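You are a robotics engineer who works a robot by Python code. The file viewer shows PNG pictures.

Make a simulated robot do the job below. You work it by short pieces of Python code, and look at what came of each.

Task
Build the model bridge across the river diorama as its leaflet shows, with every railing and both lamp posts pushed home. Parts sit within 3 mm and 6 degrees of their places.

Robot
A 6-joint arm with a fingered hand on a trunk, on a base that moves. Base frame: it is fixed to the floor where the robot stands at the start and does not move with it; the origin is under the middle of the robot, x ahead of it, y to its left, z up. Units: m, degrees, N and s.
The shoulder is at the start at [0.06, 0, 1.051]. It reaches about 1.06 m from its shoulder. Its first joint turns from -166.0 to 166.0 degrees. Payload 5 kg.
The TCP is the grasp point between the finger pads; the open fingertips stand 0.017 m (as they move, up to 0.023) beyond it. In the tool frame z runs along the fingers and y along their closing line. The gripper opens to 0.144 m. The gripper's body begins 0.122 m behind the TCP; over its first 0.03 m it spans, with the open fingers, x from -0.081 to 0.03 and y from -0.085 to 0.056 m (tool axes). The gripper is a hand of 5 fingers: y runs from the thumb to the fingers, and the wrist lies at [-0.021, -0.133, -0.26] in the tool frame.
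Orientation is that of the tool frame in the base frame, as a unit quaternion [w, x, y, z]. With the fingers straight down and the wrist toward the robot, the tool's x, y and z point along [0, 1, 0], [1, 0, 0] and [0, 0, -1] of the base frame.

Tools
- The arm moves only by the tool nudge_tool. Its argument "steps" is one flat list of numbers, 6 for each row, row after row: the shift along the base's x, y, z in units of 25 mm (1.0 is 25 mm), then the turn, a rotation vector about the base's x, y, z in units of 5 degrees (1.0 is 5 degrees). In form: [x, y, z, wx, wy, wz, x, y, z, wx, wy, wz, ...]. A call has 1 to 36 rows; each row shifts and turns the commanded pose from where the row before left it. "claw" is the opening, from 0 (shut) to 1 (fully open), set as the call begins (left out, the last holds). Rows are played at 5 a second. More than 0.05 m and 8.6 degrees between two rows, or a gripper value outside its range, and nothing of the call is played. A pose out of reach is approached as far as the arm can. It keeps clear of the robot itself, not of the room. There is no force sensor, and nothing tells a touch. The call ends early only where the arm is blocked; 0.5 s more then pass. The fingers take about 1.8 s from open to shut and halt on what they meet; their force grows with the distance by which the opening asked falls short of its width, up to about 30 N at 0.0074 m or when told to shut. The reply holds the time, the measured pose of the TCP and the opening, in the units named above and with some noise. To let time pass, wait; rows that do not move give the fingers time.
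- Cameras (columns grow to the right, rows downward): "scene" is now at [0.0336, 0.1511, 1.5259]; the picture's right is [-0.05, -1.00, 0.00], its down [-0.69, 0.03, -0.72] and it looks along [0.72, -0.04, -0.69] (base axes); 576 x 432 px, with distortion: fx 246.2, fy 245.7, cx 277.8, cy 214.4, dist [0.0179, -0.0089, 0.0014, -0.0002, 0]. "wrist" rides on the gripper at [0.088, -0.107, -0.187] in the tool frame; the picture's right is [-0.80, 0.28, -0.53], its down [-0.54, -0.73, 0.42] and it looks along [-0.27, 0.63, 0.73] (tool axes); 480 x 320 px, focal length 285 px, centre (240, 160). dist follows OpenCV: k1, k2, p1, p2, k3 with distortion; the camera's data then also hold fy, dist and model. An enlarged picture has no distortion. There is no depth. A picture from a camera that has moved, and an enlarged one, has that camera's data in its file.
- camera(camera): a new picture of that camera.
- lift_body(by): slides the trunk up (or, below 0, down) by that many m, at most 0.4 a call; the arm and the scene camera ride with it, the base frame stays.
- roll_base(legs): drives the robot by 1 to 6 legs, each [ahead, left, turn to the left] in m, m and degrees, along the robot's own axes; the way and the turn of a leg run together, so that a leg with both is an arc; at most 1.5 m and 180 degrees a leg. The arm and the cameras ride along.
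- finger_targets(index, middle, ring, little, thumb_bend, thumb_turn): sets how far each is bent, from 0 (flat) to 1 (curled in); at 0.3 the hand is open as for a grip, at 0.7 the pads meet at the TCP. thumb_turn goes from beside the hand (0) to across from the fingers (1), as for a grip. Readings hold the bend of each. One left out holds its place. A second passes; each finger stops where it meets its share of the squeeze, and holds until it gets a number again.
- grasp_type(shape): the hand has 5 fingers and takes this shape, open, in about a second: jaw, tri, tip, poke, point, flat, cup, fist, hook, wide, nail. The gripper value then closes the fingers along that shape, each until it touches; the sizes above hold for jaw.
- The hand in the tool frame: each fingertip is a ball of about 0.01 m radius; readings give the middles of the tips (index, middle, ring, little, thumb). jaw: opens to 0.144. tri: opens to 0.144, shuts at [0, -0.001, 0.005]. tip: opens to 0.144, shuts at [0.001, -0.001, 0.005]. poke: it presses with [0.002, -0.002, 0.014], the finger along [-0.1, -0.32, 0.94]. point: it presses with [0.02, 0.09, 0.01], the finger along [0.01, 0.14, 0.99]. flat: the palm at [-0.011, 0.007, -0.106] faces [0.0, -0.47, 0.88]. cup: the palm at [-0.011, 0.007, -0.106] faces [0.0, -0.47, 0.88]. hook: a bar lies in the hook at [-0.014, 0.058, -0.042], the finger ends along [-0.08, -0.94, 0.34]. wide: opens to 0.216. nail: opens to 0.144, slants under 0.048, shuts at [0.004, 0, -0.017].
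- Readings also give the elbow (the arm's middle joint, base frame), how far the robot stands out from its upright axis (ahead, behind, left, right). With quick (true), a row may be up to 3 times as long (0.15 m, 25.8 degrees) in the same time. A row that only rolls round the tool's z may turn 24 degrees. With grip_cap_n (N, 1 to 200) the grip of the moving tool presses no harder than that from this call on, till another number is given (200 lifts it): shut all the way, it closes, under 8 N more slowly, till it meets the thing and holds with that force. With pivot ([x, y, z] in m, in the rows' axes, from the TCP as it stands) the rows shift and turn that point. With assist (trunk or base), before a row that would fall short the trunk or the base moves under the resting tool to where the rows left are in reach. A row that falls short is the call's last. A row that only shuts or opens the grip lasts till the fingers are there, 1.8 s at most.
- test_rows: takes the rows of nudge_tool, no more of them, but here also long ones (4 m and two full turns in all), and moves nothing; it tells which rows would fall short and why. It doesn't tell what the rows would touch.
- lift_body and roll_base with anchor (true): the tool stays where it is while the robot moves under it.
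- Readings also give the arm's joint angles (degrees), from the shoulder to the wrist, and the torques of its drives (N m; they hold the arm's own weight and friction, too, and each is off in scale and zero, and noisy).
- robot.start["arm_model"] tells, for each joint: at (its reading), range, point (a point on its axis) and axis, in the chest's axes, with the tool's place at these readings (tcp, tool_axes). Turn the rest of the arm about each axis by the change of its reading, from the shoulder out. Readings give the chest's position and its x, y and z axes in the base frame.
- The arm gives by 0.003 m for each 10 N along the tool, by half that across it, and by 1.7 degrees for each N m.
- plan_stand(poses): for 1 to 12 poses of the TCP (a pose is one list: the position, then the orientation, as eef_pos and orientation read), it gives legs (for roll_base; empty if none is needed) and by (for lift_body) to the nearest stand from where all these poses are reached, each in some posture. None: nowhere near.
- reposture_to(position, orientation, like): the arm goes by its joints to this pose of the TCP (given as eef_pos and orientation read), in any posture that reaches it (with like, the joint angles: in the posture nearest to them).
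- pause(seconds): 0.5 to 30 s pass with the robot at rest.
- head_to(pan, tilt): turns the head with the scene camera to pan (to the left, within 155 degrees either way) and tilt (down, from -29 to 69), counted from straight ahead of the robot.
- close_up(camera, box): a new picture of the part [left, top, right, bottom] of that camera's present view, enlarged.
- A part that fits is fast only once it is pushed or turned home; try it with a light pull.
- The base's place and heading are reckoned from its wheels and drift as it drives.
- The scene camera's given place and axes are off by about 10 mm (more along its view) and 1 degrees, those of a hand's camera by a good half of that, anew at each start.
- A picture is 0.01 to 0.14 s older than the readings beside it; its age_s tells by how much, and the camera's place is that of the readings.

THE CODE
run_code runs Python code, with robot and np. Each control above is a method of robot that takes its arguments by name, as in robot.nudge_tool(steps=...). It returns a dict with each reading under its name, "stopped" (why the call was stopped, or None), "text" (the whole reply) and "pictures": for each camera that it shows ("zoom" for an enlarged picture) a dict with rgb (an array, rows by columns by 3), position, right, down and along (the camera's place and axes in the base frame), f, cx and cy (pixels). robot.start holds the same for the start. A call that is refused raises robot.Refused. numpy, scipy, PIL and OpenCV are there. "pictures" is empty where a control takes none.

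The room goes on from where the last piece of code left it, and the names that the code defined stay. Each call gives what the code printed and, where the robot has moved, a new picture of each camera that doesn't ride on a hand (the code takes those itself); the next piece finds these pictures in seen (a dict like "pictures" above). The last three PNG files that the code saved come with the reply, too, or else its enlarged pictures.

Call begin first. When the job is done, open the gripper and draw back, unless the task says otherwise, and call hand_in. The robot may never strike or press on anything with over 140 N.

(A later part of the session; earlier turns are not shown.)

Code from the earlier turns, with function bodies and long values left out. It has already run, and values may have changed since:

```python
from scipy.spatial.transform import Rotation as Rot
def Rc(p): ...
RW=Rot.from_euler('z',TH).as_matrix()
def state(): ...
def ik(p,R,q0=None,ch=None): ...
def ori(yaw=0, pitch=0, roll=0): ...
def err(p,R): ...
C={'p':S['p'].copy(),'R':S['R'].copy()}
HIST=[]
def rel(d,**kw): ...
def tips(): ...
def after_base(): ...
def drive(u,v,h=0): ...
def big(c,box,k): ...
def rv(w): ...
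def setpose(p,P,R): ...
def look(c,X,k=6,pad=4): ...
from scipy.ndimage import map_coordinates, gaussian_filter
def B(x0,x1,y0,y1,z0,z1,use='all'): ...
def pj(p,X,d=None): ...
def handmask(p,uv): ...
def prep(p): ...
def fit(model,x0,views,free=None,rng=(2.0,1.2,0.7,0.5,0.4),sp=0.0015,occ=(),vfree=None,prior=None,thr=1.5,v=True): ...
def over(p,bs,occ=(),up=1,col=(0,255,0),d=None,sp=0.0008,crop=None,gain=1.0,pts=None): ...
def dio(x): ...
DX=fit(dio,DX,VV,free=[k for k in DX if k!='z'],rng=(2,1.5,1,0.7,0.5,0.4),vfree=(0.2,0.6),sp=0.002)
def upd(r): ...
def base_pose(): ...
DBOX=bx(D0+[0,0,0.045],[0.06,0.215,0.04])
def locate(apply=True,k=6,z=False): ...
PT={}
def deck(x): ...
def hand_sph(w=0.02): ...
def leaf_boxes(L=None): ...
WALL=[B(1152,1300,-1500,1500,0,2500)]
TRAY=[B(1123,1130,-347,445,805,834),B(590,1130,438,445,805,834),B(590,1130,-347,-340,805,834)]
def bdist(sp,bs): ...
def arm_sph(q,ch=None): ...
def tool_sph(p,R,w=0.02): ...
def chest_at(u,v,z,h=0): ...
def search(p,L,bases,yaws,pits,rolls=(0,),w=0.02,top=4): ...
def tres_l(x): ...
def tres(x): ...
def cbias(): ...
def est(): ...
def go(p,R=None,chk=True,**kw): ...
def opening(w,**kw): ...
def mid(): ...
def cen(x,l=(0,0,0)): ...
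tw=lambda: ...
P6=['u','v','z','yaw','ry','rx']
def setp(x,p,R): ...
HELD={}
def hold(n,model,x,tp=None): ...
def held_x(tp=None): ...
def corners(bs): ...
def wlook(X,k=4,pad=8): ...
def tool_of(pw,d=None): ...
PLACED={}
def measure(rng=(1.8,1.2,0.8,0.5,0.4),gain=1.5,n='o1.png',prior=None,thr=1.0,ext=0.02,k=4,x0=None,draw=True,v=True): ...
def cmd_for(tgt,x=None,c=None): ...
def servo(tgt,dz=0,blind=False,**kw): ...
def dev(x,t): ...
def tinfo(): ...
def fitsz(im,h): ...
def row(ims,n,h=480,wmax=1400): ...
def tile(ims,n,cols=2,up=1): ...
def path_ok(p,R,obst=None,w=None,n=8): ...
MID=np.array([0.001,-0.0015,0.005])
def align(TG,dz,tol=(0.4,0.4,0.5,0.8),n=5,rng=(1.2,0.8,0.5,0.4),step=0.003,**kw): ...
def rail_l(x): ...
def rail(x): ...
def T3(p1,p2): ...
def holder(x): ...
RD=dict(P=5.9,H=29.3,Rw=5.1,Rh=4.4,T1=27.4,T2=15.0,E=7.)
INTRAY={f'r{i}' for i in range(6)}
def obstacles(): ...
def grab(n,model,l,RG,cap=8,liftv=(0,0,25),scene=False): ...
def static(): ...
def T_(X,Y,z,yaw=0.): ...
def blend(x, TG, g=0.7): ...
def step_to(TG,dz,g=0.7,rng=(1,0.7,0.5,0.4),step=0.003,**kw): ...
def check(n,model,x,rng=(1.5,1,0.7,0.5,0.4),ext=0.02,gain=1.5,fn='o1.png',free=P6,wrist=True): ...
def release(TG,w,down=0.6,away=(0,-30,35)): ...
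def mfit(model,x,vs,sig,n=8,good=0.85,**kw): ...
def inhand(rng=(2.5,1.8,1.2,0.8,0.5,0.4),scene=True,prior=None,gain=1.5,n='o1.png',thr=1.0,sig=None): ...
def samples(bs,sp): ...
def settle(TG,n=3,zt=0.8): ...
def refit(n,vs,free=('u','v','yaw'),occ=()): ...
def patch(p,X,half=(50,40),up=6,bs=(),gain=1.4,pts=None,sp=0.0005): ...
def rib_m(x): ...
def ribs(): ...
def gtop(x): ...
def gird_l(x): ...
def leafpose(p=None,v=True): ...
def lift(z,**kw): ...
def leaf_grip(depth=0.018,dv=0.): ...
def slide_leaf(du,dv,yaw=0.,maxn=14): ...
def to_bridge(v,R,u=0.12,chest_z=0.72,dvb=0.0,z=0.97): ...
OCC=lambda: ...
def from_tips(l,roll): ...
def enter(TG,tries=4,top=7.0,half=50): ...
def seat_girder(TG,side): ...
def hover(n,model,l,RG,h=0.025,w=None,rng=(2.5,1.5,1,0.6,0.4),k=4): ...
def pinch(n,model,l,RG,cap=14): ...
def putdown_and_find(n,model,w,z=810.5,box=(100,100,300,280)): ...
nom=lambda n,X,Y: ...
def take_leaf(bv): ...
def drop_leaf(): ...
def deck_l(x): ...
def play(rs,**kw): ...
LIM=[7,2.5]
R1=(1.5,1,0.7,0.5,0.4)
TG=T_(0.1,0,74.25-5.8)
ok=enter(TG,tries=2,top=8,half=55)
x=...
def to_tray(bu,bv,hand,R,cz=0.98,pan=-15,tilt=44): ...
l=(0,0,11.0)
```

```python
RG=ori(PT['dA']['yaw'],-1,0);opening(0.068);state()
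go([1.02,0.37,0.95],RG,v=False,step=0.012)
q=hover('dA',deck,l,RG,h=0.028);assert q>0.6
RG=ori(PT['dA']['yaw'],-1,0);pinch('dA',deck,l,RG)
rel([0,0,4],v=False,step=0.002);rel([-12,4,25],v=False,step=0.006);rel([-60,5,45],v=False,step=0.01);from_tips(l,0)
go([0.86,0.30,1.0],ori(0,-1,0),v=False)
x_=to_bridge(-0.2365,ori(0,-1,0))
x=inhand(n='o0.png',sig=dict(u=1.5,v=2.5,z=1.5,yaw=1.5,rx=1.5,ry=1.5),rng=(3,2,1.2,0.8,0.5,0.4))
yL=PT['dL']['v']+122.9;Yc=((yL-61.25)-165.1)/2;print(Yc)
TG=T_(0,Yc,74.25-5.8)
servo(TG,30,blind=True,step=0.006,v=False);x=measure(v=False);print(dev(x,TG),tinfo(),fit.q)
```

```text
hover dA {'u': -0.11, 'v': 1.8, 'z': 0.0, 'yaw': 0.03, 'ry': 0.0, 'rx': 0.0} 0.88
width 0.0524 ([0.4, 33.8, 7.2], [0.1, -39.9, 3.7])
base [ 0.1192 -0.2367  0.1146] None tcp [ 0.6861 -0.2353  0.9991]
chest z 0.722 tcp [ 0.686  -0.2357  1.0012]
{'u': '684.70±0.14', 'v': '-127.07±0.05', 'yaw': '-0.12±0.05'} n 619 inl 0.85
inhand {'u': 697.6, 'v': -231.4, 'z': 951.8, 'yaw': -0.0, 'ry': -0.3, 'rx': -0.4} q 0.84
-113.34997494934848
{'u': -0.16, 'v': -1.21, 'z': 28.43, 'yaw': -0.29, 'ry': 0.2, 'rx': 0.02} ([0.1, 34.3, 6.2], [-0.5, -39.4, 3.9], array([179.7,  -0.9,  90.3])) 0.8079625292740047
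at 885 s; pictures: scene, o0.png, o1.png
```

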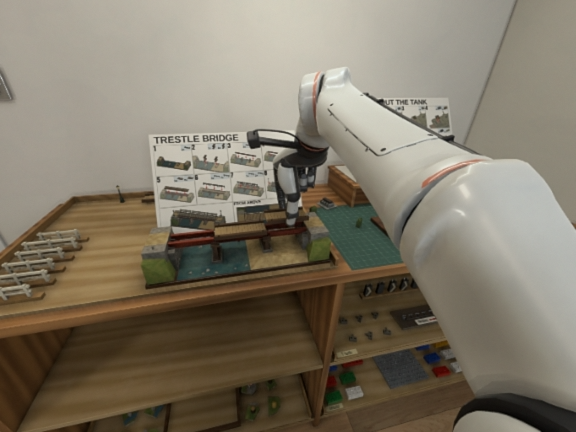

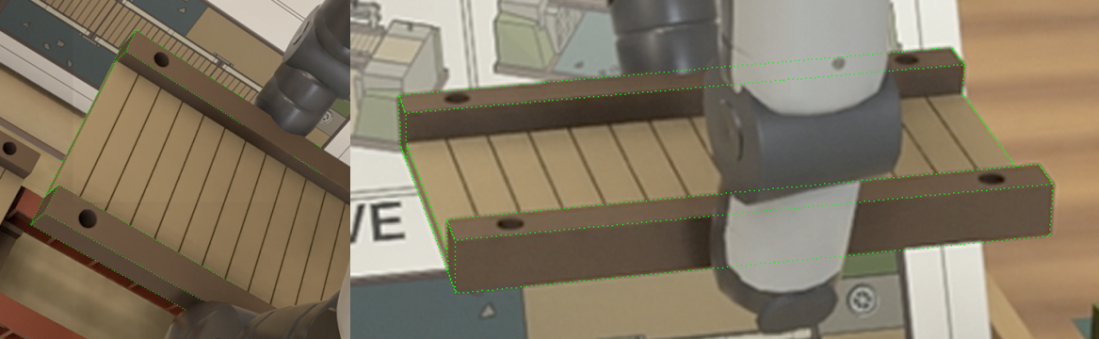

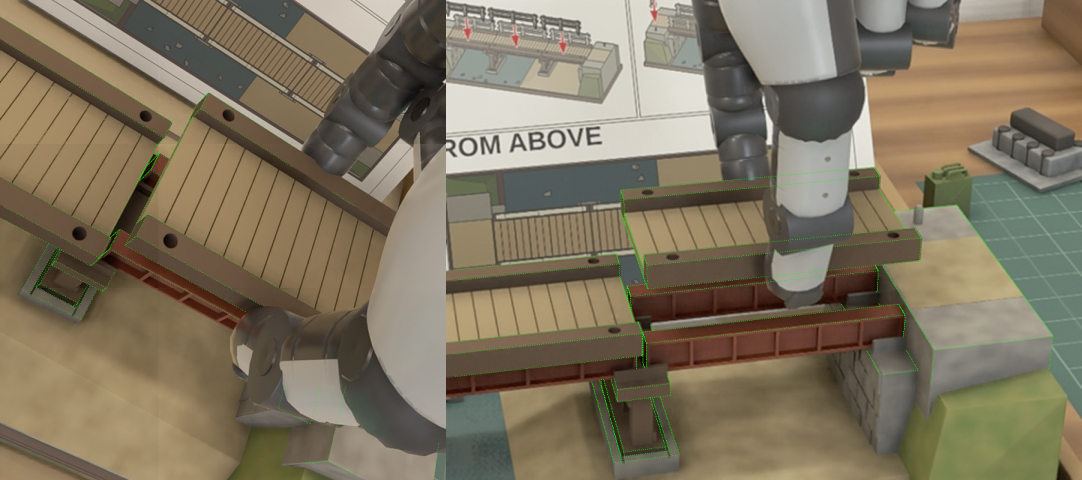

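```python
def seat_deck(TG):
    step_to(TG,17,g=1,rng=R1,step=0.004);x=step_to(TG,12,g=0.8,rng=R1)
    for i in range(6):
        d=dev(x,TG)
        if abs(d['v'])+abs(d['yaw'])*0.5<0.45 and abs(d['u'])<0.8 and abs(d['rx'])<0.6: break
        x=step_to(TG,11.8,g=0.7,rng=R1)
    x=step_to(TG,7.5,g=0.6,rng=R1);d=dev(x,TG)
    if d['z']+abs(d['rx'])*0.9>9: return False
    return enter(TG,tries=2,top=7.5,half=45)
ok=seat_deck(TG);print(ok)
if ok: x=release(TG,0.070,down=0.4,away=(10,-40,35))
```

```text
17 {'u': 0.65, 'v': -0.64, 'z': 17.78, 'yaw': 0.12, 'ry': 0.2, 'rx': -0.17} ([0.1, 34.3, 6.2], [-0.5, -39.4, 3.9]) 0.8
12 {'u': -0.78, 'v': 0.78, 'z': 12.13, 'yaw': 0.14, 'ry': 0.09, 'rx': 0.24} ([0.1, 34.3, 6.2], [-0.5, -39.4, 3.9]) 0.77
11.8 {'u': -0.1, 'v': -0.54, 'z': 12.32, 'yaw': 0.25, 'ry': -0.05, 'rx': 0.22} ([0.1, 34.3, 6.2], [-0.5, -39.4, 3.9]) 0.78
11.8 {'u': -0.5, 'v': -1.14, 'z': 11.14, 'yaw': 0.63, 'ry': -0.37, 'rx': -0.58} ([0.1, 34.3, 6.2], [-0.4, -38.9, 4.3]) 0.78
11.8 {'u': 0.56, 'v': 0.33, 'z': 12.2, 'yaw': 0.11, 'ry': -0.03, 'rx': -0.04} ([0.1, 34.3, 6.2], [-0.4, -38.9, 4.3]) 0.78
7.5 {'u': 0.27, 'v': 0.25, 'z': 6.62, 'yaw': 0.1, 'ry': 0.06, 'rx': 0.05} ([0.1, 34.3, 6.2], [-0.4, -38.9, 4.3]) 0.82
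2.8 {'u': 0.4, 'v': -0.36, 'z': 3.11, 'yaw': 0.11, 'ry': 0.05, 'rx': -1.54} ([0.1, 34.3, 6.2], [-0.4, -38.9, 4.3]) 0.82
7.5 {'u': 0.52, 'v': -0.12, 'z': 7.74, 'yaw': -0.2, 'ry': -0.02, 'rx': 0.04} ([0.1, 34.3, 6.2], [-0.4, -38.9, 4.3]) 0.81
7.5 {'u': -0.59, 'v': -0.24, 'z': 7.37, 'yaw': 0.17, 'ry': 0.11, 'rx': -0.1} ([0.1, 34.3, 6.2], [-0.4, -38.9, 4.3]) 0.79
7.5 {'u': -0.32, 'v': -0.06, 'z': 7.79, 'yaw': 0.09, 'ry': 0.13, 'rx': -0.09} ([0.1, 34.3, 6.2], [-0.4, -38.9, 4.3]) 0.8
2.8 {'u': -0.32, 'v': -0.04, 'z': 2.93, 'yaw': 0.06, 'ry': 0.09, 'rx': -0.22} ([0.1, 34.3, 6.2], [-0.4, -38.9, 4.3]) 0.83
0.0 {'u': -0.52, 'v': 0.31, 'z': 0.45, 'yaw': -0.81, 'ry': -0.05, 'rx': -0.08} ([0.1, 34.3, 6.2], [1.2, -39.2, 4.0]) 0.88
True
([0.1, 45.2, 5.7], [-0.5, -46.8, 3.7])
placed dA {'u': -0.05, 'v': 0.27, 'z': 0.39, 'yaw': -1.01, 'ry': -0.1, 'rx': -0.09} 0.9
at 899 s; pictures: scene, o1.png
```

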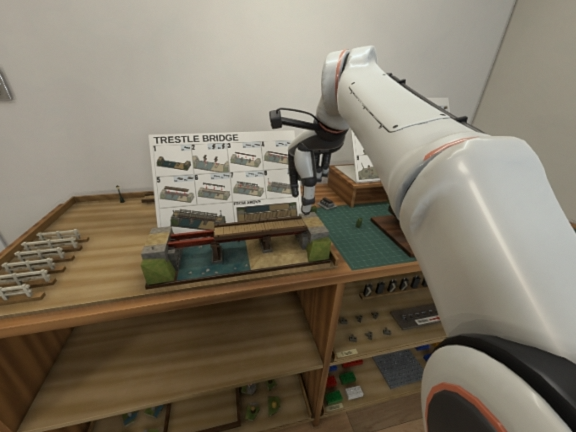

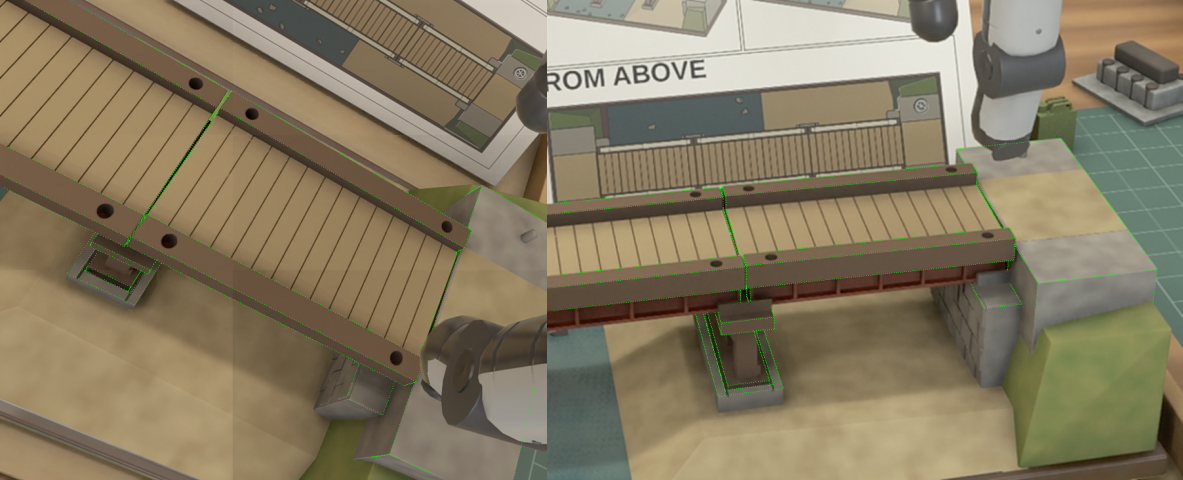

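```python
PT['dA'].update(rx=0.,ry=0.);PLACED['dA']=(deck,PT['dA'])
opening(0.02)
x_=to_tray(0.235,0.26,[0.80,0.38,1.12],ori(-10,0,0))
upd(robot.grasp_type(shape='poke'));state();state();print(tips())
RG=ori(-35,-12,0);tipc=tips()[0];G=cen(PT['dB'],(2,0,9.7))+[0,0,0.010]
go([0.98,0.25,0.97],RG,v=False,step=0.012);print(path_ok(G-RG@tipc,RG,w=0.0))
go([1.06,0.17,0.90],RG,v=False,step=0.01)
pw=wlook(corners(deck(PT['dB'])),4);x1=mfit(deck,PT['dB'],[pw],dict(u=1.5,v=1.5,yaw=1),n=6,good=0.8,free=['u','v','yaw'],rng=(2.5,1.5,1,0.6,0.4),thr=1.0,sp=0.001);print(dev(x1,PT['dB']),fit.q)
row([over(pw,deck(x1),gain=1.4,pts=tw()[:1])],'o1.png',420)
```

```text
chest z 0.9825 tcp [ 0.6996 -0.2765  1.2137]
base [ 0.2398  0.2577 -0.0027] None tcp [0.8165 0.2564 1.1214]
{'u': '688.96±0.35', 'v': '-121.10±0.09', 'yaw': '-0.02±0.12'} n 512 inl 0.53
[[ 0.0033 -0.0004  0.0038]
 [-0.013  -0.004  -0.0662]
 [-0.0361 -0.0091 -0.0781]
 [-0.0535 -0.0118 -0.0879]
 [ 0.0089 -0.0042 -0.0578]]
(np.True_, 'clear 11 mm, min|J6| 34, q=[  2.  39.   0.  81. -68.  34.  70.]')
{'u': 0.29, 'v': 1.18, 'z': 0.0, 'yaw': 0.06, 'ry': 0.0, 'rx': 0.0} 0.9171875
at 924 s; pictures: scene, o1.png
```

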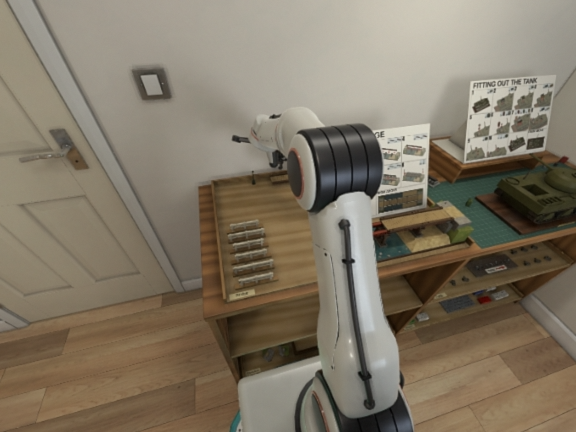

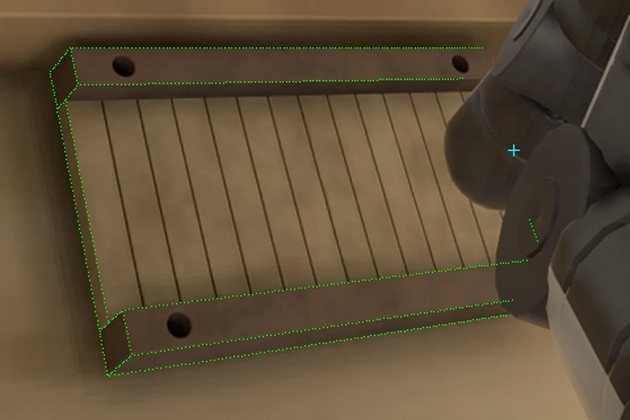

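```python
PT['dB']=x1;G=cen(PT['dB'],(2,3,9.7))+[0,0,0.010]
go(G-RG@tipc+[0,0,0.02],RG,v=False,step=0.006);go(G-RG@tipc+[0,0,0.003],RG,v=False,step=0.003)
for i in range(2):
    r=rel([0,0,-2.3],v=False,step=0.002);print(tips()[0],err(C['p'],C['R'])[0].round(1),r['joint torques'])
rel([-15,0,0],v=False,step=0.003);print(tips()[0])
def find(n,model,guess,sig=dict(u=3,v=3,yaw=3),k=3):
    pw=wlook(corners(model(guess)),k,pad=20);x1=mfit(model,guess,[pw],sig,n=16,good=0.8,free=['u','v','yaw'],rng=(3,2,1.2,0.7,0.4),thr=1.0,sp=0.001);print(n,{k:round(x1[k],1) for k in('u','v','yaw')},round(fit.q,2))
    row([over(pw,model(x1),gain=1.4)],'o1.png',360);return x1
x1=find('dB',deck,dict(PT['dB'],u=PT['dB']['u']-12))
```

```text
[ 0.0033 -0.0004  0.0038] [-0.2 -2.   0.8] [0.34, -47.29, 0.21, -16.16, -1.13, -0.98, 0.12]
[ 0.0033 -0.0004  0.0038] [-1.7 -0.6  0.3] [0.06, -47.69, 0.17, -15.53, -1.02, -1.09, 0.06]
[ 0.0033 -0.0004  0.0038]
dB {'u': 1086.1, 'v': 154.1, 'yaw': -0.4} 0.78
at 931 s; pictures: scene, o1.png
```

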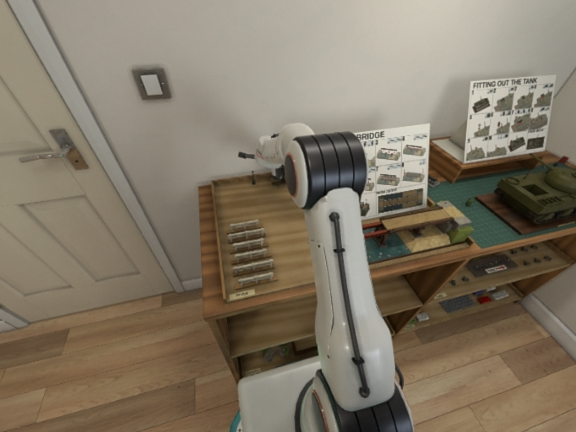

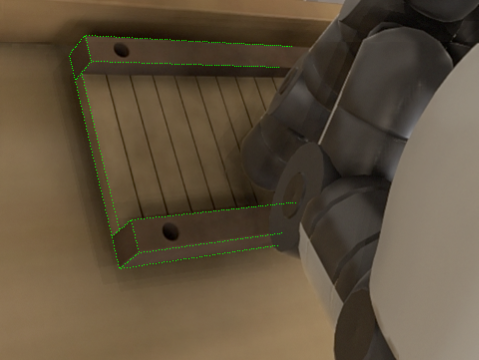

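```python
PT['dB']=x1
rel([-20,0,-0.7],v=False,step=0.003);x1=find('dB',deck,dict(x1,u=x1['u']-20))
if abs(x1['yaw'])<10 and fit.q>0.6:
    print(path_ok(est()[0]+[-0.035,0.008,0],RG,w=0));rel([-35,8,0],v=False,step=0.004);x1=find('dB',deck,dict(x1,u=x1['u']-35,v=x1['v']+6))
```

```text
dB {'u': 1069.1, 'v': 156.2, 'yaw': -0.8} 0.7
(np.True_, 'clear 46 mm, min|J6| 31, q=[  1.  29.   0.  98. -78.  31.  84.]')
dB {'u': 1033.3, 'v': 163.7, 'yaw': 0.1} 0.41
at 935 s; pictures: scene, o1.png
```

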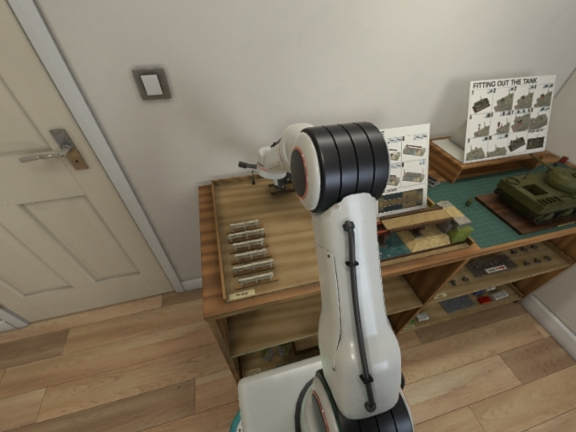

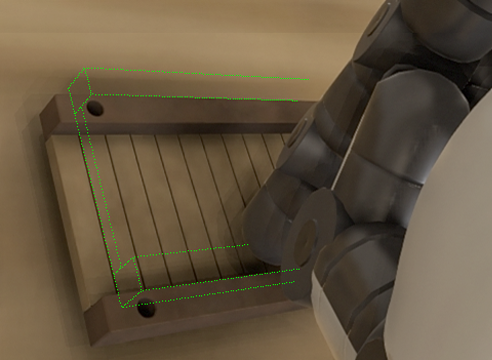

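```python
rel([-5,40,0],v=False,step=0.004);rel([0,0,8],v=False,step=0.003);rel([0,0,35],v=False,step=0.007)
upd(robot.grasp_type(shape='tip'));opening(0.072);state()
pw=big('wrist',[100,100,300,300],3)
def gridfind(n,model,g,pw,du,dv,dy):
    best=None;prep(pw)
    for a in du:
        for b_ in dv:
            for c_ in dy:
                y=fit(model,dict(g,u=g['u']+a,v=g['v']+b_,yaw=g['yaw']+c_),[pw],free=['u','v','yaw'],rng=(4,3,2,1.2,0.6),thr=1.0,sp=0.002,v=False)
                if best is None or fit.q>best[0]: best=(fit.q,y)
    y=fit(model,best[1],[pw],free=['u','v','yaw'],rng=(1,0.6,0.4),thr=1.0,sp=0.001);row([over(pw,model(y),gain=1.4)],'o1.png',420);return y
x1=gridfind('dB',deck,dict(PT['dB'],u=1022.,v=200.,yaw=0.),pw,(-6,0,6),(-24,-16,-8,0,8,14),(-8,0,8))
```

```text
{'u': '1023.08±0.05', 'v': '193.65±0.06', 'yaw': '1.38±0.07'} n 530 inl 0.91
at 944 s; pictures: scene, o1.png
```

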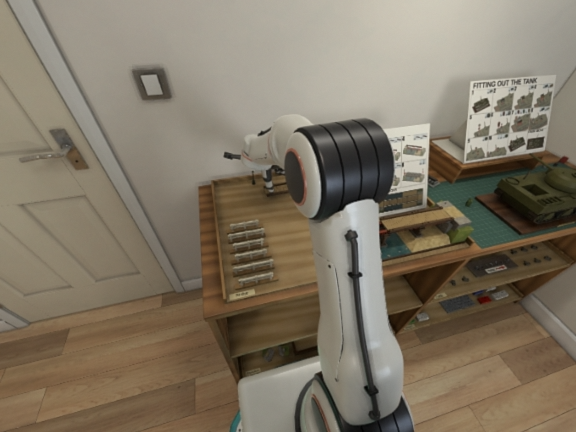

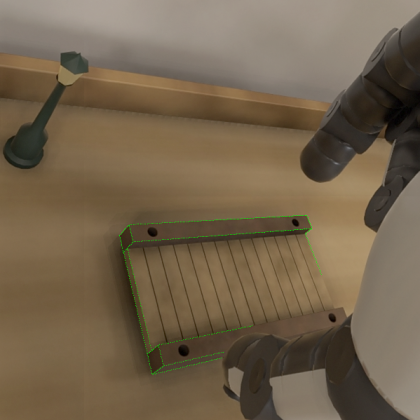

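```python
PT['dB']=x1;l=(0,0,11.0)
for roll in(0,-6,-12):
    RG=ori(x1['yaw'],-1,roll);G=cen(x1,l);q,e=ik(G-RG@MID,RG);print(roll,round(bdist(tool_sph(G-RG@MID,RG,0.07),obstacles())*1000),round(bdist(arm_sph(q),obstacles())*1000),q.round(0))
RG=ori(x1['yaw'],-1,-8);rel([0,0,15],v=False,step=0.006)
q=hover('dB',deck,l,RG,h=0.028);assert q>0.6
RG=ori(PT['dB']['yaw'],-1,-8);pinch('dB',deck,l,RG)
rel([0,0,4],v=False,step=0.002);rel([-10,8,25],v=False,step=0.006);rel([-60,15,45],v=False,step=0.01);from_tips(l,-8)
go([0.84,0.25,1.0],ori(0,-1,-8),v=False)
x_=to_bridge(-0.0095,ori(0,-1,-8))
x=inhand(n='o0.png',sig=dict(u=1.5,v=2.5,z=1.5,yaw=1.5,rx=1.5,ry=1.5),rng=(3,2,1.2,0.8,0.5,0.4))
TG=T_(0,113,74.25-5.8)
servo(TG,30,blind=True,step=0.006,v=False);x=measure(v=False);print(dev(x,TG),tinfo(),fit.q)
refit('dL',measure.vs,occ=deck(x))
```

```text
0 19 11 [  9.  32.   0.  89.  10.  26. -30.]
-6 39 36 [  6.  31.   0.  89.  -7.  24. -15.]
-12 37 61 [  3.  31.   0.  90. -25.  24.   1.]
hover dB {'u': -1.55, 'v': -0.24, 'z': 0.0, 'yaw': 0.02, 'ry': 0.0, 'rx': 0.0} 0.77
width 0.0517 ([1.0, 34.1, 5.9], [0.0, -40.0, 4.1])
base [ 0.1186 -0.0103 -0.2502] None tcp [ 0.6885 -0.0143  0.9994]
chest z 0.7219 tcp [ 0.6882 -0.0146  0.9997]
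{'u': '688.45±0.22', 'v': '-126.92±0.07', 'yaw': '-0.12±0.08'} n 547 inl 0.59
inhand {'u': 693.2, 'v': -5.2, 'z': 952.8, 'yaw': 0.9, 'ry': -0.2, 'rx': -0.6} q 0.84
{'u': 1.19, 'v': -0.73, 'z': 30.16, 'yaw': -1.4, 'ry': -0.58, 'rx': 0.32} ([1.5, 34.4, 6.2], [0.9, -40.2, 3.7], array([-172.2,   -0.5,   90.2])) 0.7691922980745186
{'u': '689.18±0.12', 'v': '-122.39±0.12', 'yaw': '-0.04±0.18'} n 2816 inl 0.78
at 972 s; pictures: scene, o0.png, o1.png
```

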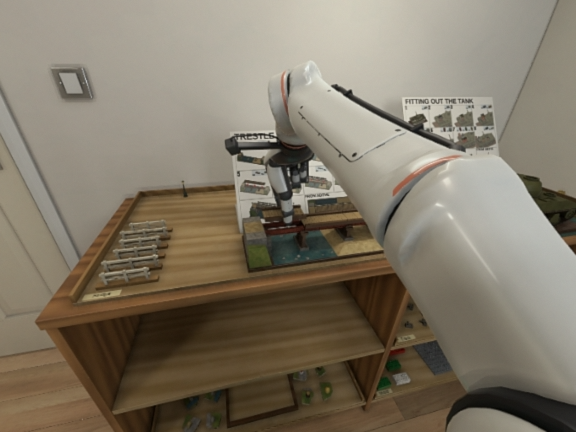

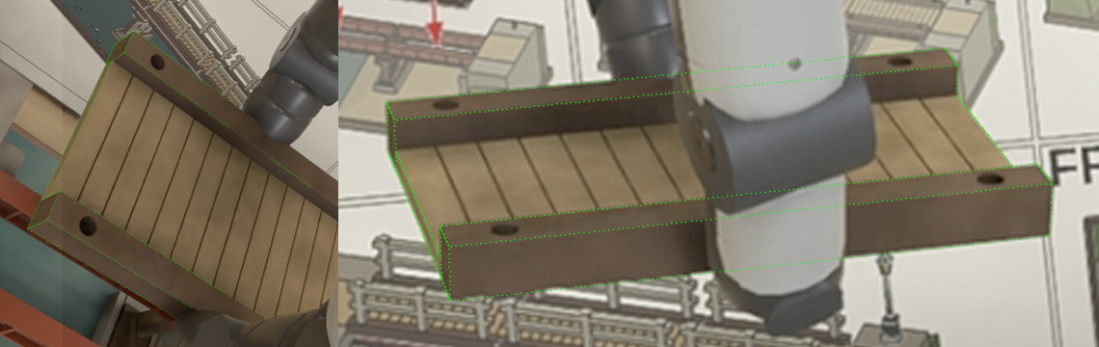

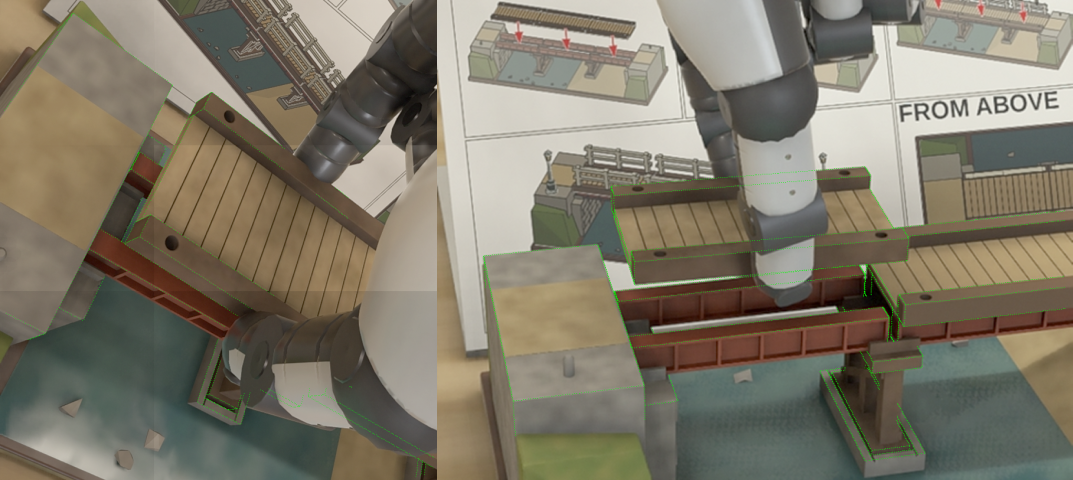

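```python
yL=PT['dL']['v']+122.9;TG=T_(0,((yL+61.25)+165.1)/2,74.25-5.8)
ok=seat_deck(TG);print(ok)
if ok: x=release(TG,0.070,down=0.4,away=(10,-40,35))
```

```text
17 {'u': 0.72, 'v': 0.22, 'z': 16.39, 'yaw': 0.98, 'ry': 0.13, 'rx': -0.01} ([1.5, 34.4, 6.2], [0.9, -40.2, 3.7]) 0.8
12 {'u': 0.46, 'v': 0.35, 'z': 11.68, 'yaw': 0.51, 'ry': 0.26, 'rx': 0.0} ([1.5, 34.4, 6.2], [-0.7, -39.5, 4.3]) 0.8
11.8 {'u': -0.04, 'v': -0.04, 'z': 11.78, 'yaw': 0.01, 'ry': -0.14, 'rx': -0.09} ([1.5, 34.4, 6.2], [-0.7, -39.5, 4.3]) 0.81
7.5 {'u': 0.18, 'v': -0.5, 'z': 8.05, 'yaw': 0.05, 'ry': -0.26, 'rx': -0.15} ([1.5, 34.4, 6.2], [-0.7, -39.5, 4.3]) 0.81
2.8 {'u': -0.03, 'v': -0.28, 'z': 3.07, 'yaw': 0.06, 'ry': -0.21, 'rx': -0.16} ([1.5, 34.4, 6.2], [-0.7, -39.5, 4.3]) 0.82
0.0 {'u': 0.21, 'v': 0.23, 'z': 0.3, 'yaw': 0.02, 'ry': -0.19, 'rx': -0.06} ([1.5, 34.4, 6.2], [-0.7, -39.5, 4.3]) 0.84
True
([-0.3, 45.1, 6.8], [0.5, -47.3, 3.6])
placed dB {'u': -0.21, 'v': -0.26, 'z': 0.47, 'yaw': 0.18, 'ry': -0.23, 'rx': -0.05} 0.86
at 982 s; pictures: scene, o1.png
```

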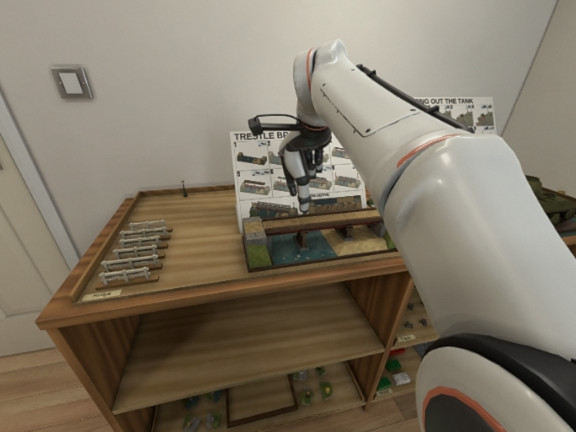

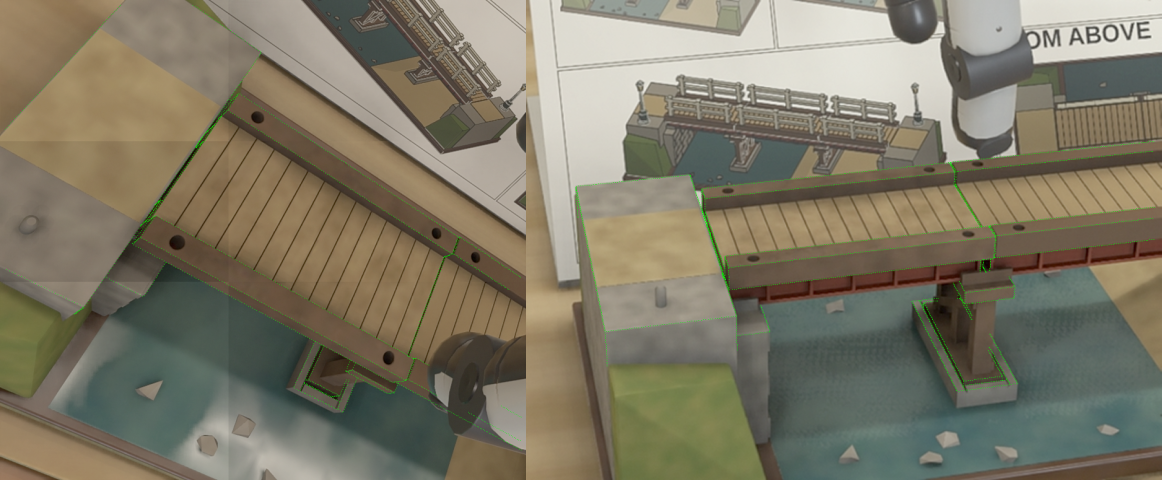

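```python
PT['dB'].update(rx=0.,ry=0.);PLACED['dB']=(deck,PT['dB'])
opening(0.018)
def regcam(vs,st=None,occ=()):
    st=st or static();fit(lambda y:st,{},vs,free=[],rng=(1.5,1,0.6,0.4),vfree=(0.6,1.2),occ=occ,v=False)
    for p,d in zip(vs,fit.DV): setpose(p,p['position']+d[:3]/1000,rv(d[3:]/1000)@Rc(p))
def circle(p,X,rs=np.arange(1.5,2.8,0.1),sr=1.2):
    g=prep(p);a=np.linspace(0,2*np.pi,48,endpoint=False);ring=np.c_[np.cos(a),np.sin(a),0*a];best=(-1,)
    def sc(du,dv,r):
        c=X+np.array([du,dv,0])/1000;uo=pj(p,c+ring*(r+0.22)/1000);ui=pj(p,c+ring*(r-0.22)/1000)
        d=np.mean([map_coordinates(k,[uo[:,1],uo[:,0]],order=1)-map_coordinates(k,[ui[:,1],ui[:,0]],order=1) for k in g],0);return np.mean(np.sqrt(np.abs(d))*np.sign(d))
    from scipy.optimize import minimize
    best=max((sc(du,dv,2.1),du,dv) for du in np.arange(-sr,sr+.01,0.3) for dv in np.arange(-sr,sr+.01,0.3))
    s=minimize(lambda y:-sc(*y),[best[1],best[2],2.1],method='Nelder-Mead',options=dict(xatol=0.01,fatol=1e-3,initial_simplex=np.array([best[1],best[2],2.1])+np.r_[np.zeros((1,3)),np.eye(3)*0.2]))
    return s.x,-s.fun
def survey_decks(poses):
    vs=[]
    for p_,o in poses:
        go(p_,ori(*o),v=False);vs.append(big('wrist',[20,100,280,320],4))
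    regcam(vs);return vs
vs=survey_decks([([0.71,-0.07,0.97],(0,8,0)),([0.71,-0.18,0.97],(0,8,0)),([0.71,-0.31,0.97],(0,8,0))])
ps=look('scene',DBOX);regcam([ps]);VD=vs
for n in('dB','dL','dA'):
    st=dio(DX)+ribs()+[b for k,(m,y) in PLACED.items() if k!=n for b in m(y)]
    y=fit(lambda y:st+deck(y),PT[n],vs+[ps],free=P6,rng=(1.0,0.7,0.4),vfree=(0.3,0.7),thr=1.0,sp=0.0015,v=False);print(n,dev(y,T_(0,0,68.45)));PT[n]=y;PLACED[n]=(deck,y)
    for X in(25.3,-25.3):
        for s in(1,-1):
            Y=s*(y['L']/2-9.6);c=cen(y,(X,Y,15.5));o=[]
            for p in vs:
                uv=pj(p,c[None])
                if 20<uv[0,0]<p['rgb'].shape[1]-20 and 20<uv[0,1]<p['rgb'].shape[0]-20 and not handmask(p,uv)[0]:
                    d,s_=circle(p,c);o.append(np.r_[X+d[0],Y+d[1],d[2],s_].round(2).tolist())
            print('  ',o)
row([patch(vs[0],cen(PT['dB'],(25.3,41,15.5)),(40,40),6,gain=1.8),patch(vs[0],cen(PT['dB'],(-25.3,-41,15.5)),(40,40),6,gain=1.8)],'o1.png',400)
```

```text
dB {'u': -0.13, 'v': 113.12, 'z': 0.31, 'yaw': 0.21, 'ry': -0.12, 'rx': 0.0}
   [[25.25, 40.97, 2.3, 5.4]]
   [[25.54, -41.11, 2.13, 5.44], [25.21, -40.88, 2.3, 5.43]]
   [[-25.45, 40.92, 2.36, 5.16]]
   [[-25.34, -40.99, 2.24, 6.49], [-25.48, -40.95, 2.31, 6.05]]
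dL {'u': 0.49, 'v': 0.15, 'z': 0.41, 'yaw': -0.09, 'ry': -0.18, 'rx': -0.05}
   [[25.33, 51.66, 2.19, 6.01], [25.23, 51.74, 2.3, 5.23]]
   [[25.51, -51.38, 2.15, 5.98], [25.67, -51.51, 2.03, 5.18]]
   [[-25.32, 51.75, 2.25, 5.96], [-25.1, 51.73, 2.1, 5.05]]
   [[-25.39, -51.32, 2.23, 6.28], [-25.12, -51.44, 2.05, 3.7]]
dA {'u': 0.05, 'v': -113.07, 'z': 0.35, 'yaw': -0.98, 'ry': -0.11, 'rx': -0.09}
   [[25.95, 41.23, 1.78, 4.7]]
   [[25.23, -40.96, 2.27, 5.25]]
   [[-25.3, 41.1, 2.1, 5.64], [-25.22, 41.1, 2.1, 6.11]]
   [[-25.46, -40.84, 2.21, 6.27], [-25.52, -40.91, 2.3, 5.49]]
at 989 s; pictures: scene, o1.png
```

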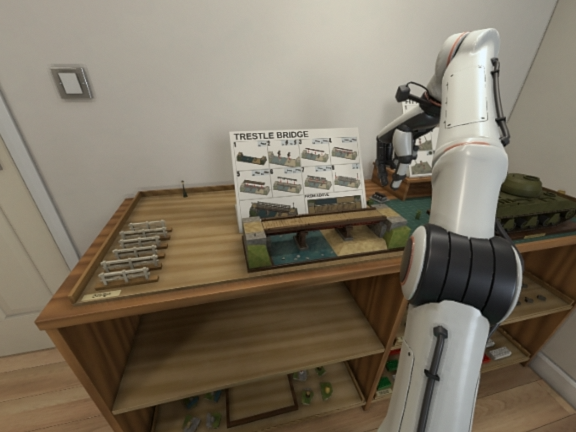

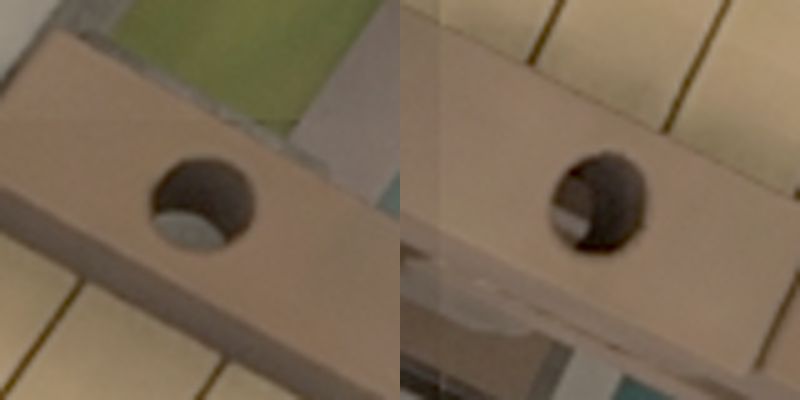

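```python
for n in('dB','dL','dA'): PT[n].update(rx=0.,ry=0.,z=810+68.8);PLACED[n]=(deck,PT[n])
def rail_l(x):
    p,H,w,l=x['P']/2,x['H'],x['Rw']/2,x['Sp']/2+x['E'];bs=[]
    for y in(-x['Sp']/2,0,x['Sp']/2): bs.append(dict(B(-p,p,y-p,y+p,0,H,'all'),nmin=8))
    bs.append(dict(B(-w,w,-l,l,x['T1']-x['Rh'],x['T1'],'all'),nmin=6));bs.append(dict(B(-w,w,-l,l,x['T2']-x['Rh'],x['T2'],'all'),nmin=6))
    return bs
for i in range(6): PT[f'r{i}']['Sp']=103. if i in(1,4) else 82.
opening(0.013)
go([0.70,-0.10,1.0],ori(0,0,0),v=False);lift(0.82);drive(0.10,0.30);upd(robot.head_to(pan=-15,tilt=36));go([0.68,0.36,1.0],ori(0,0,0),v=False);x_=locate()
n='r0';RG=ori(0,-3,0);l=(0,0,24.5)
INTRAY.discard(n)
q=hover(n,rail,l,RG,h=0.026)
ps=look('scene',corners(rail(PT[n])),6,pad=8)
y=fit(rail,PT[n],[hover.pw,ps],free=['u','v','z','yaw']+list(RD),rng=(1.2,0.8,0.5,0.4),vfree=(0.5,1),sp=0.001,prior=dict(z=2))
row([over(hover.pw,rail(y),d=fit.DV[0]),over(ps,rail(y),d=fit.DV[1],up=2,crop=40)],'o0.png',420)
```

```text
chest z 0.8196 tcp [ 0.6994 -0.1     1.0994]
base [ 0.1004  0.3015 -0.3547] None tcp [0.6815 0.2097 1.0986]
{'u': '687.70±0.83', 'v': '-122.73±0.14', 'yaw': '-0.31±0.22'} n 589 inl 0.24
hover r0 {'u': 0.24, 'v': 2.15, 'z': 0.0, 'yaw': -0.17, 'ry': 0.0, 'rx': 0.0} 0.88
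{'u': '636.46±0.56', 'v': '355.16±0.47', 'z': '819.18±0.65', 'yaw': '-0.35±0.12', 'P': '5.78±0.07', 'H': '29.39±0.25', 'Rw': '4.80±0.09', 'Rh': '4.44±0.13', 'T1': '27.62±0.20', 'T2': '14.88±0.21', 'E': '6.99±0.08'} n 1334 inl 0.87
at 1006 s; pictures: scene, o0.png
```

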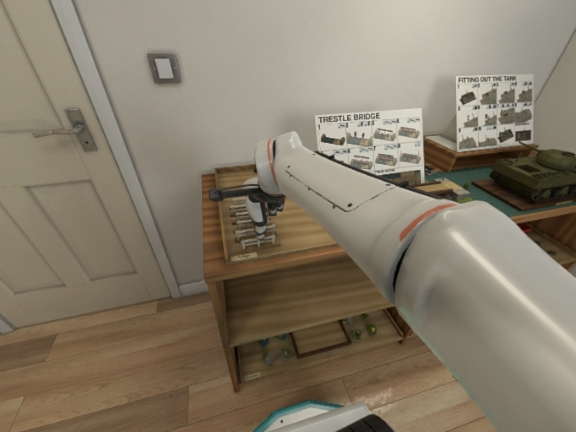

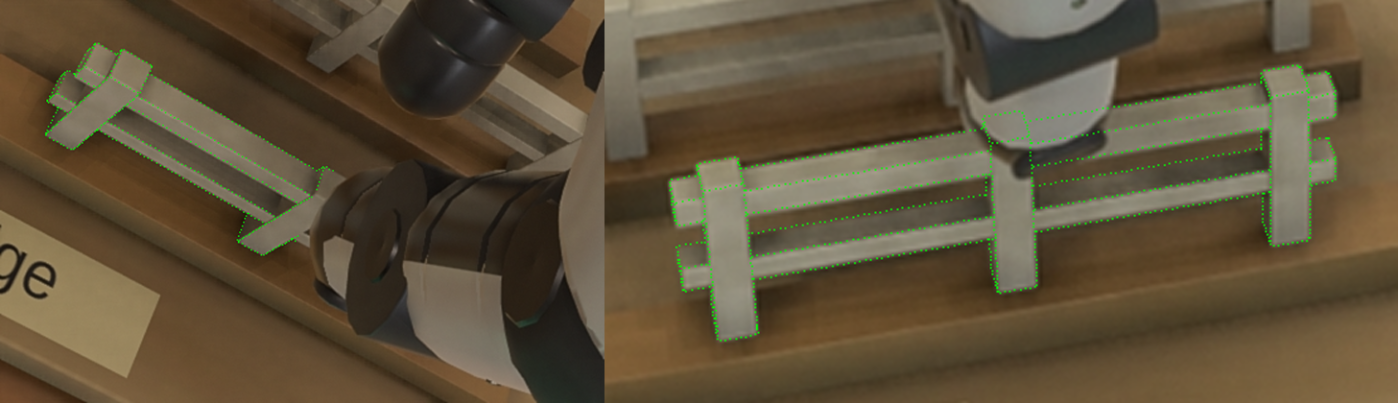

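```python
def rail_l(x):
    p,H,w,l=x['P']/2,x['H'],x['Rw']/2,x['Sp']/2+x['E'];bs=[]
    for y in(-x['Sp']/2,0,x['Sp']/2): bs.append(dict(B(-p,p,y-p,y+p,0,H,'all'),nmin=8))
    bs.append(dict(B(-w,w,-l,l,x['T1']-x['Rh'],x['T1'],'all'),nmin=6));bs.append(dict(B(-w,w,-l,l,x['T2']-x['Rh2'],x['T2'],'all'),nmin=6))
    return bs
y=fit(rail,dict(y,Rh2=3.2,T2=13.7),[hover.pw,ps],free=['u','v','z','yaw','Rh2']+list(RD),rng=(0.8,0.5,0.4),vfree=(0.5,1),sp=0.001,prior=dict(z=2))
RD={k:round(y[k],2) for k in list(RD)+['Rh2']};print(RD)
for i in range(6): PT[f'r{i}'].update(RD,z=y['z'])
PT['r0'].update(u=y['u'],v=y['v'],yaw=y['yaw'])
l=(0,0,25.0);RG=ori(-2,-3,0)
pinch('r0',rail,l,RG,cap=14)
rel([0,0,5],v=False,step=0.002);print(tinfo());rel([0,0,8],v=False,step=0.002);rel([0,0,30],v=False,step=0.006)
x=inhand(n='o0.png');print(tinfo())
row([patch(inhand.vs[0],cen(x,(0,41,-2)),(70,70),4),patch(inhand.vs[1],cen(x,(0,41,-2)),(35,35),8),patch(inhand.vs[1],cen(x,(0,-41,-2)),(35,35),8)],'o1.png',480)
```

```text
{'u': '636.49±0.55', 'v': '355.15±0.47', 'z': '819.08±0.65', 'yaw': '-0.35±0.11', 'Rh2': '4.10±0.14', 'P': '5.78±0.07', 'H': '29.42±0.25', 'Rw': '4.72±0.09', 'Rh': '5.16±0.14', 'T1': '27.75±0.20', 'T2': '14.70±0.21', 'E': '6.98±0.08'} n 1335 inl 0.9
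{'P': 5.78, 'H': 29.42, 'Rw': 4.72, 'Rh': 5.16, 'T1': 27.75, 'T2': 14.7, 'E': 6.98, 'Rh2': 4.1}
width 0.0029 ([2.4, 11.1, 4.9], [-0.2, -9.9, 4.1])
([2.4, 11.1, 4.9], [-0.2, -9.9, 4.1], array([179.9,  -3. ,  88.3]))
inhand {'u': 636.3, 'v': 355.0, 'z': 863.1, 'yaw': 0.3, 'ry': 3.5, 'rx': 0.0} q 0.79
([2.4, 11.1, 4.9], [-0.4, -11.5, 3.5], array([179.8,  -6.6,  87.5]))
at 1013 s; pictures: scene, o0.png, o1.png
```

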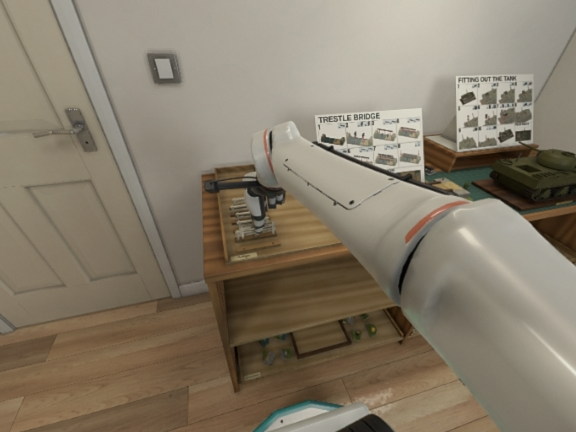

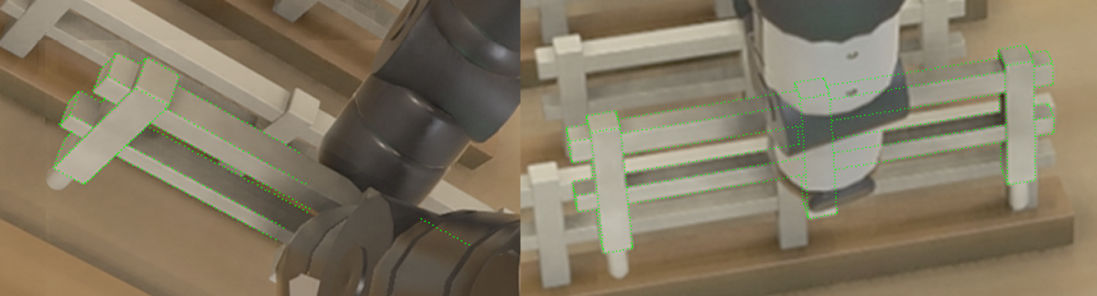

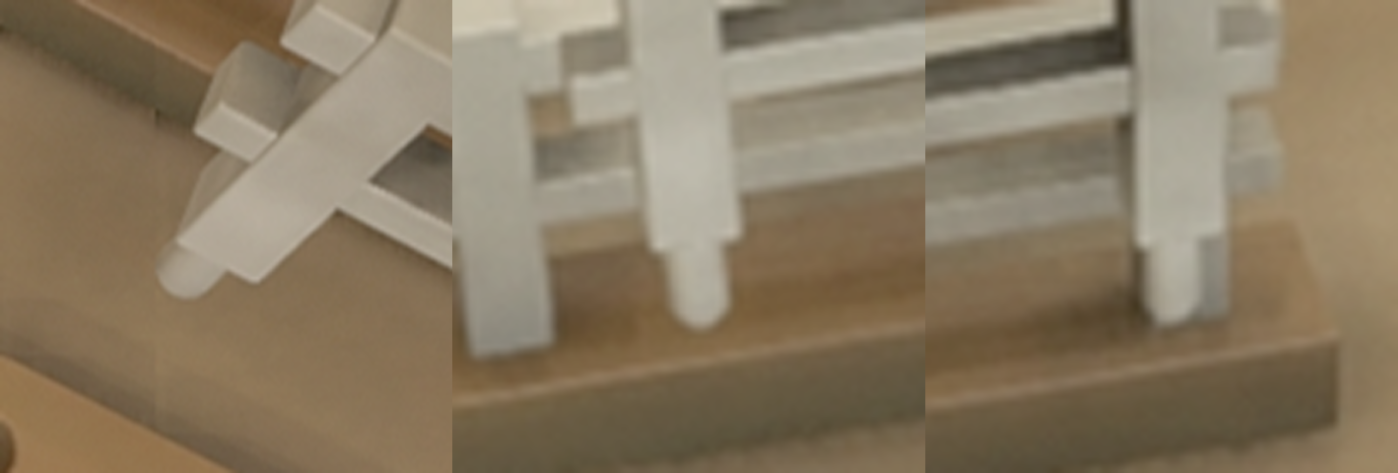

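```python
def rail_target(dn,X):
    y=PT[dn];c=cen(y,(X,0,15.5))*1000;return dict(u=c[0],v=c[1],z=c[2],yaw=y['yaw'],rx=0.,ry=0.)
go([0.66,0.33,0.98],ori(-2,-6,0),v=False)
x_=to_bridge(-0.0095,ori(-2,-6,0))
x=inhand(n='o0.png')
TG=rail_target('dB',25.35);print(TG)
servo(TG,28,blind=True,step=0.006,v=False);x=measure(v=False);print(dev(x,TG),tinfo(),fit.q)
step_to(TG,15,g=1,rng=R1,step=0.004);step_to(TG,11,g=0.8,rng=R1)
refit('dB',measure.vs,occ=rail(measure.x))
```

```text
base [ 0.1219 -0.0079 -0.5289] None tcp [ 0.6915 -0.0105  0.9994]
chest z 0.721 tcp [ 0.6915 -0.0107  0.9994]
{'u': '690.22±0.15', 'v': '-123.81±0.06', 'yaw': '-0.18±0.06'} n 591 inl 0.77
inhand {'u': 693.8, 'v': -9.3, 'z': 941.4, 'yaw': 2.1, 'ry': 0.4, 'rx': -0.3} q 0.77
{'u': np.float64(713.9230688542486), 'v': np.float64(-9.690980455379057), 'z': np.float64(894.2999999999998), 'yaw': 0.20642214449515717, 'rx': 0.0, 'ry': 0.0}
{'u': 0.74, 'v': -1.45, 'z': 27.3, 'yaw': 0.14, 'ry': -0.09, 'rx': -0.17} ([2.6, 9.7, 5.0], [-0.6, -10.9, 3.8], array([-179.9,   -6.3,   86.1])) 0.8634717191418222
15 {'u': 0.36, 'v': 0.93, 'z': 14.76, 'yaw': -1.09, 'ry': -0.19, 'rx': 0.72} ([2.6, 9.7, 5.0], [0.9, -10.8, 3.5]) 0.86
11 {'u': 0.37, 'v': 0.23, 'z': 10.73, 'yaw': -0.3, 'ry': -0.08, 'rx': 0.18} ([2.6, 9.7, 5.0], [0.9, -10.8, 3.5]) 0.86
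{'u': '688.62±0.08', 'v': '-9.71±0.04', 'yaw': '0.19±0.07'} n 2579 inl 0.91
at 1026 s; pictures: scene, o0.png, o1.png
```

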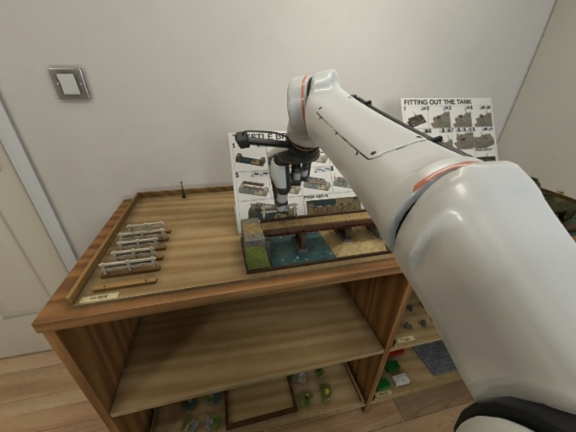

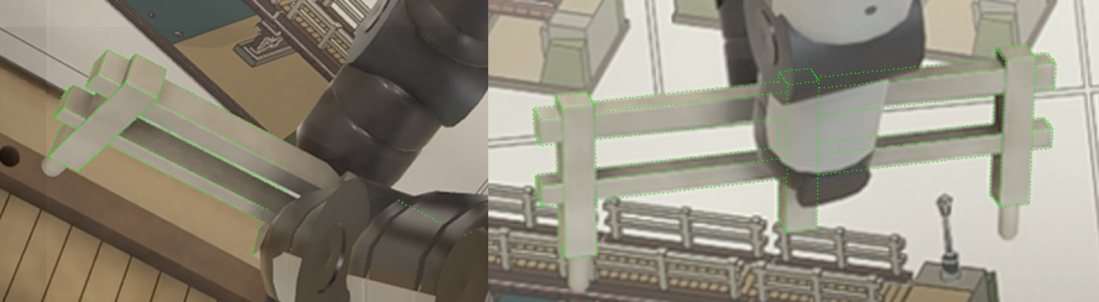

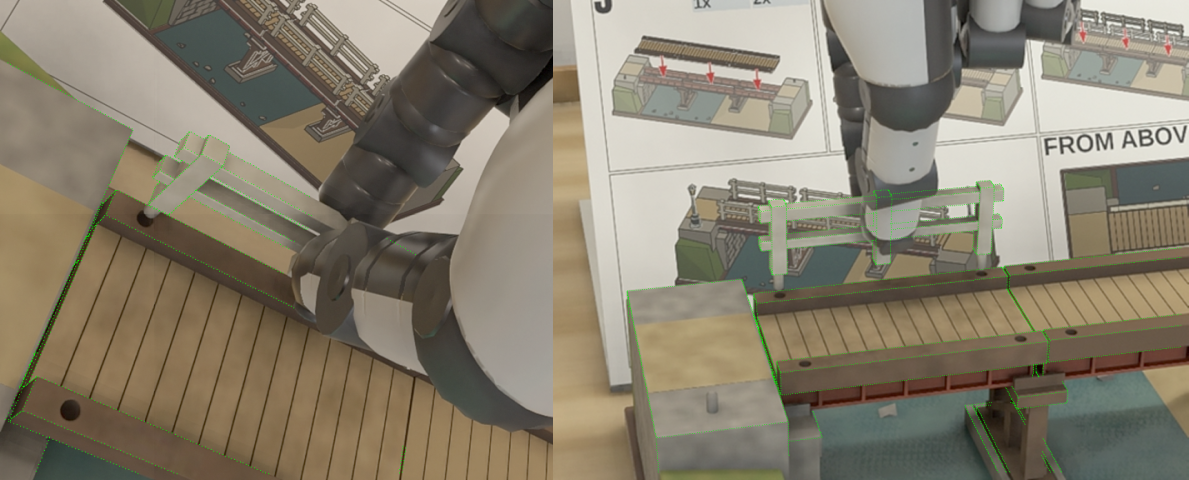

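```python
def pegpics(fn='o2.png'):
    x=measure.x;s=x['Sp']/2;pw,ps=measure.vs
    row([patch(pw,cen(x,(0,s,0)),(60,60),4),patch(ps,cen(x,(0,s,0)),(30,30),8),patch(ps,cen(x,(0,-s,0)),(30,30),8)],fn,330)
def insert_rail(TG,tries=3):
    k=HELD['x']['Sp']/2/57.3
    for t in range(tries):
        d=dev(measure.x,TG)
        if d['z']<9.3: rel([0,0,10.8-d['z']],v=False,step=0.002);measure(v=False,rng=R1)
        for i in range(7):
            d=dev(measure.x,TG)
            if abs(d['u'])+abs(d['yaw'])*k<0.5 and abs(d['v'])<0.4 and abs(d['rx'])<0.7 and abs(d['ry'])<1.5 and fit.q>0.7: break
            step_to(TG,10.3,g=0.7,rng=R1)
        x=step_to(TG,5.3,g=0.5,rng=R1);d=dev(x,TG)
        if d['z']+abs(d['rx'])*k>6.8: print('caught');continue
        return True
    return False
TG=rail_target('dB',25.35)
ok=insert_rail(TG);print(ok);pegpics()
```

```text
10.3 {'u': -0.83, 'v': -0.74, 'z': 10.54, 'yaw': -0.26, 'ry': 0.0, 'rx': -0.25} ([2.6, 9.7, 5.0], [0.9, -10.8, 3.5]) 0.87
10.3 {'u': -0.2, 'v': -0.34, 'z': 10.76, 'yaw': 0.13, 'ry': -0.3, 'rx': 0.13} ([2.6, 9.7, 5.0], [0.9, -10.8, 3.5]) 0.86
5.3 {'u': -0.08, 'v': 0.37, 'z': 5.63, 'yaw': 0.1, 'ry': 0.08, 'rx': -0.45} ([2.6, 9.7, 5.0], [0.9, -10.8, 3.5]) 0.85
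True
at 1027 s; pictures: scene, o1.png, o2.png
```

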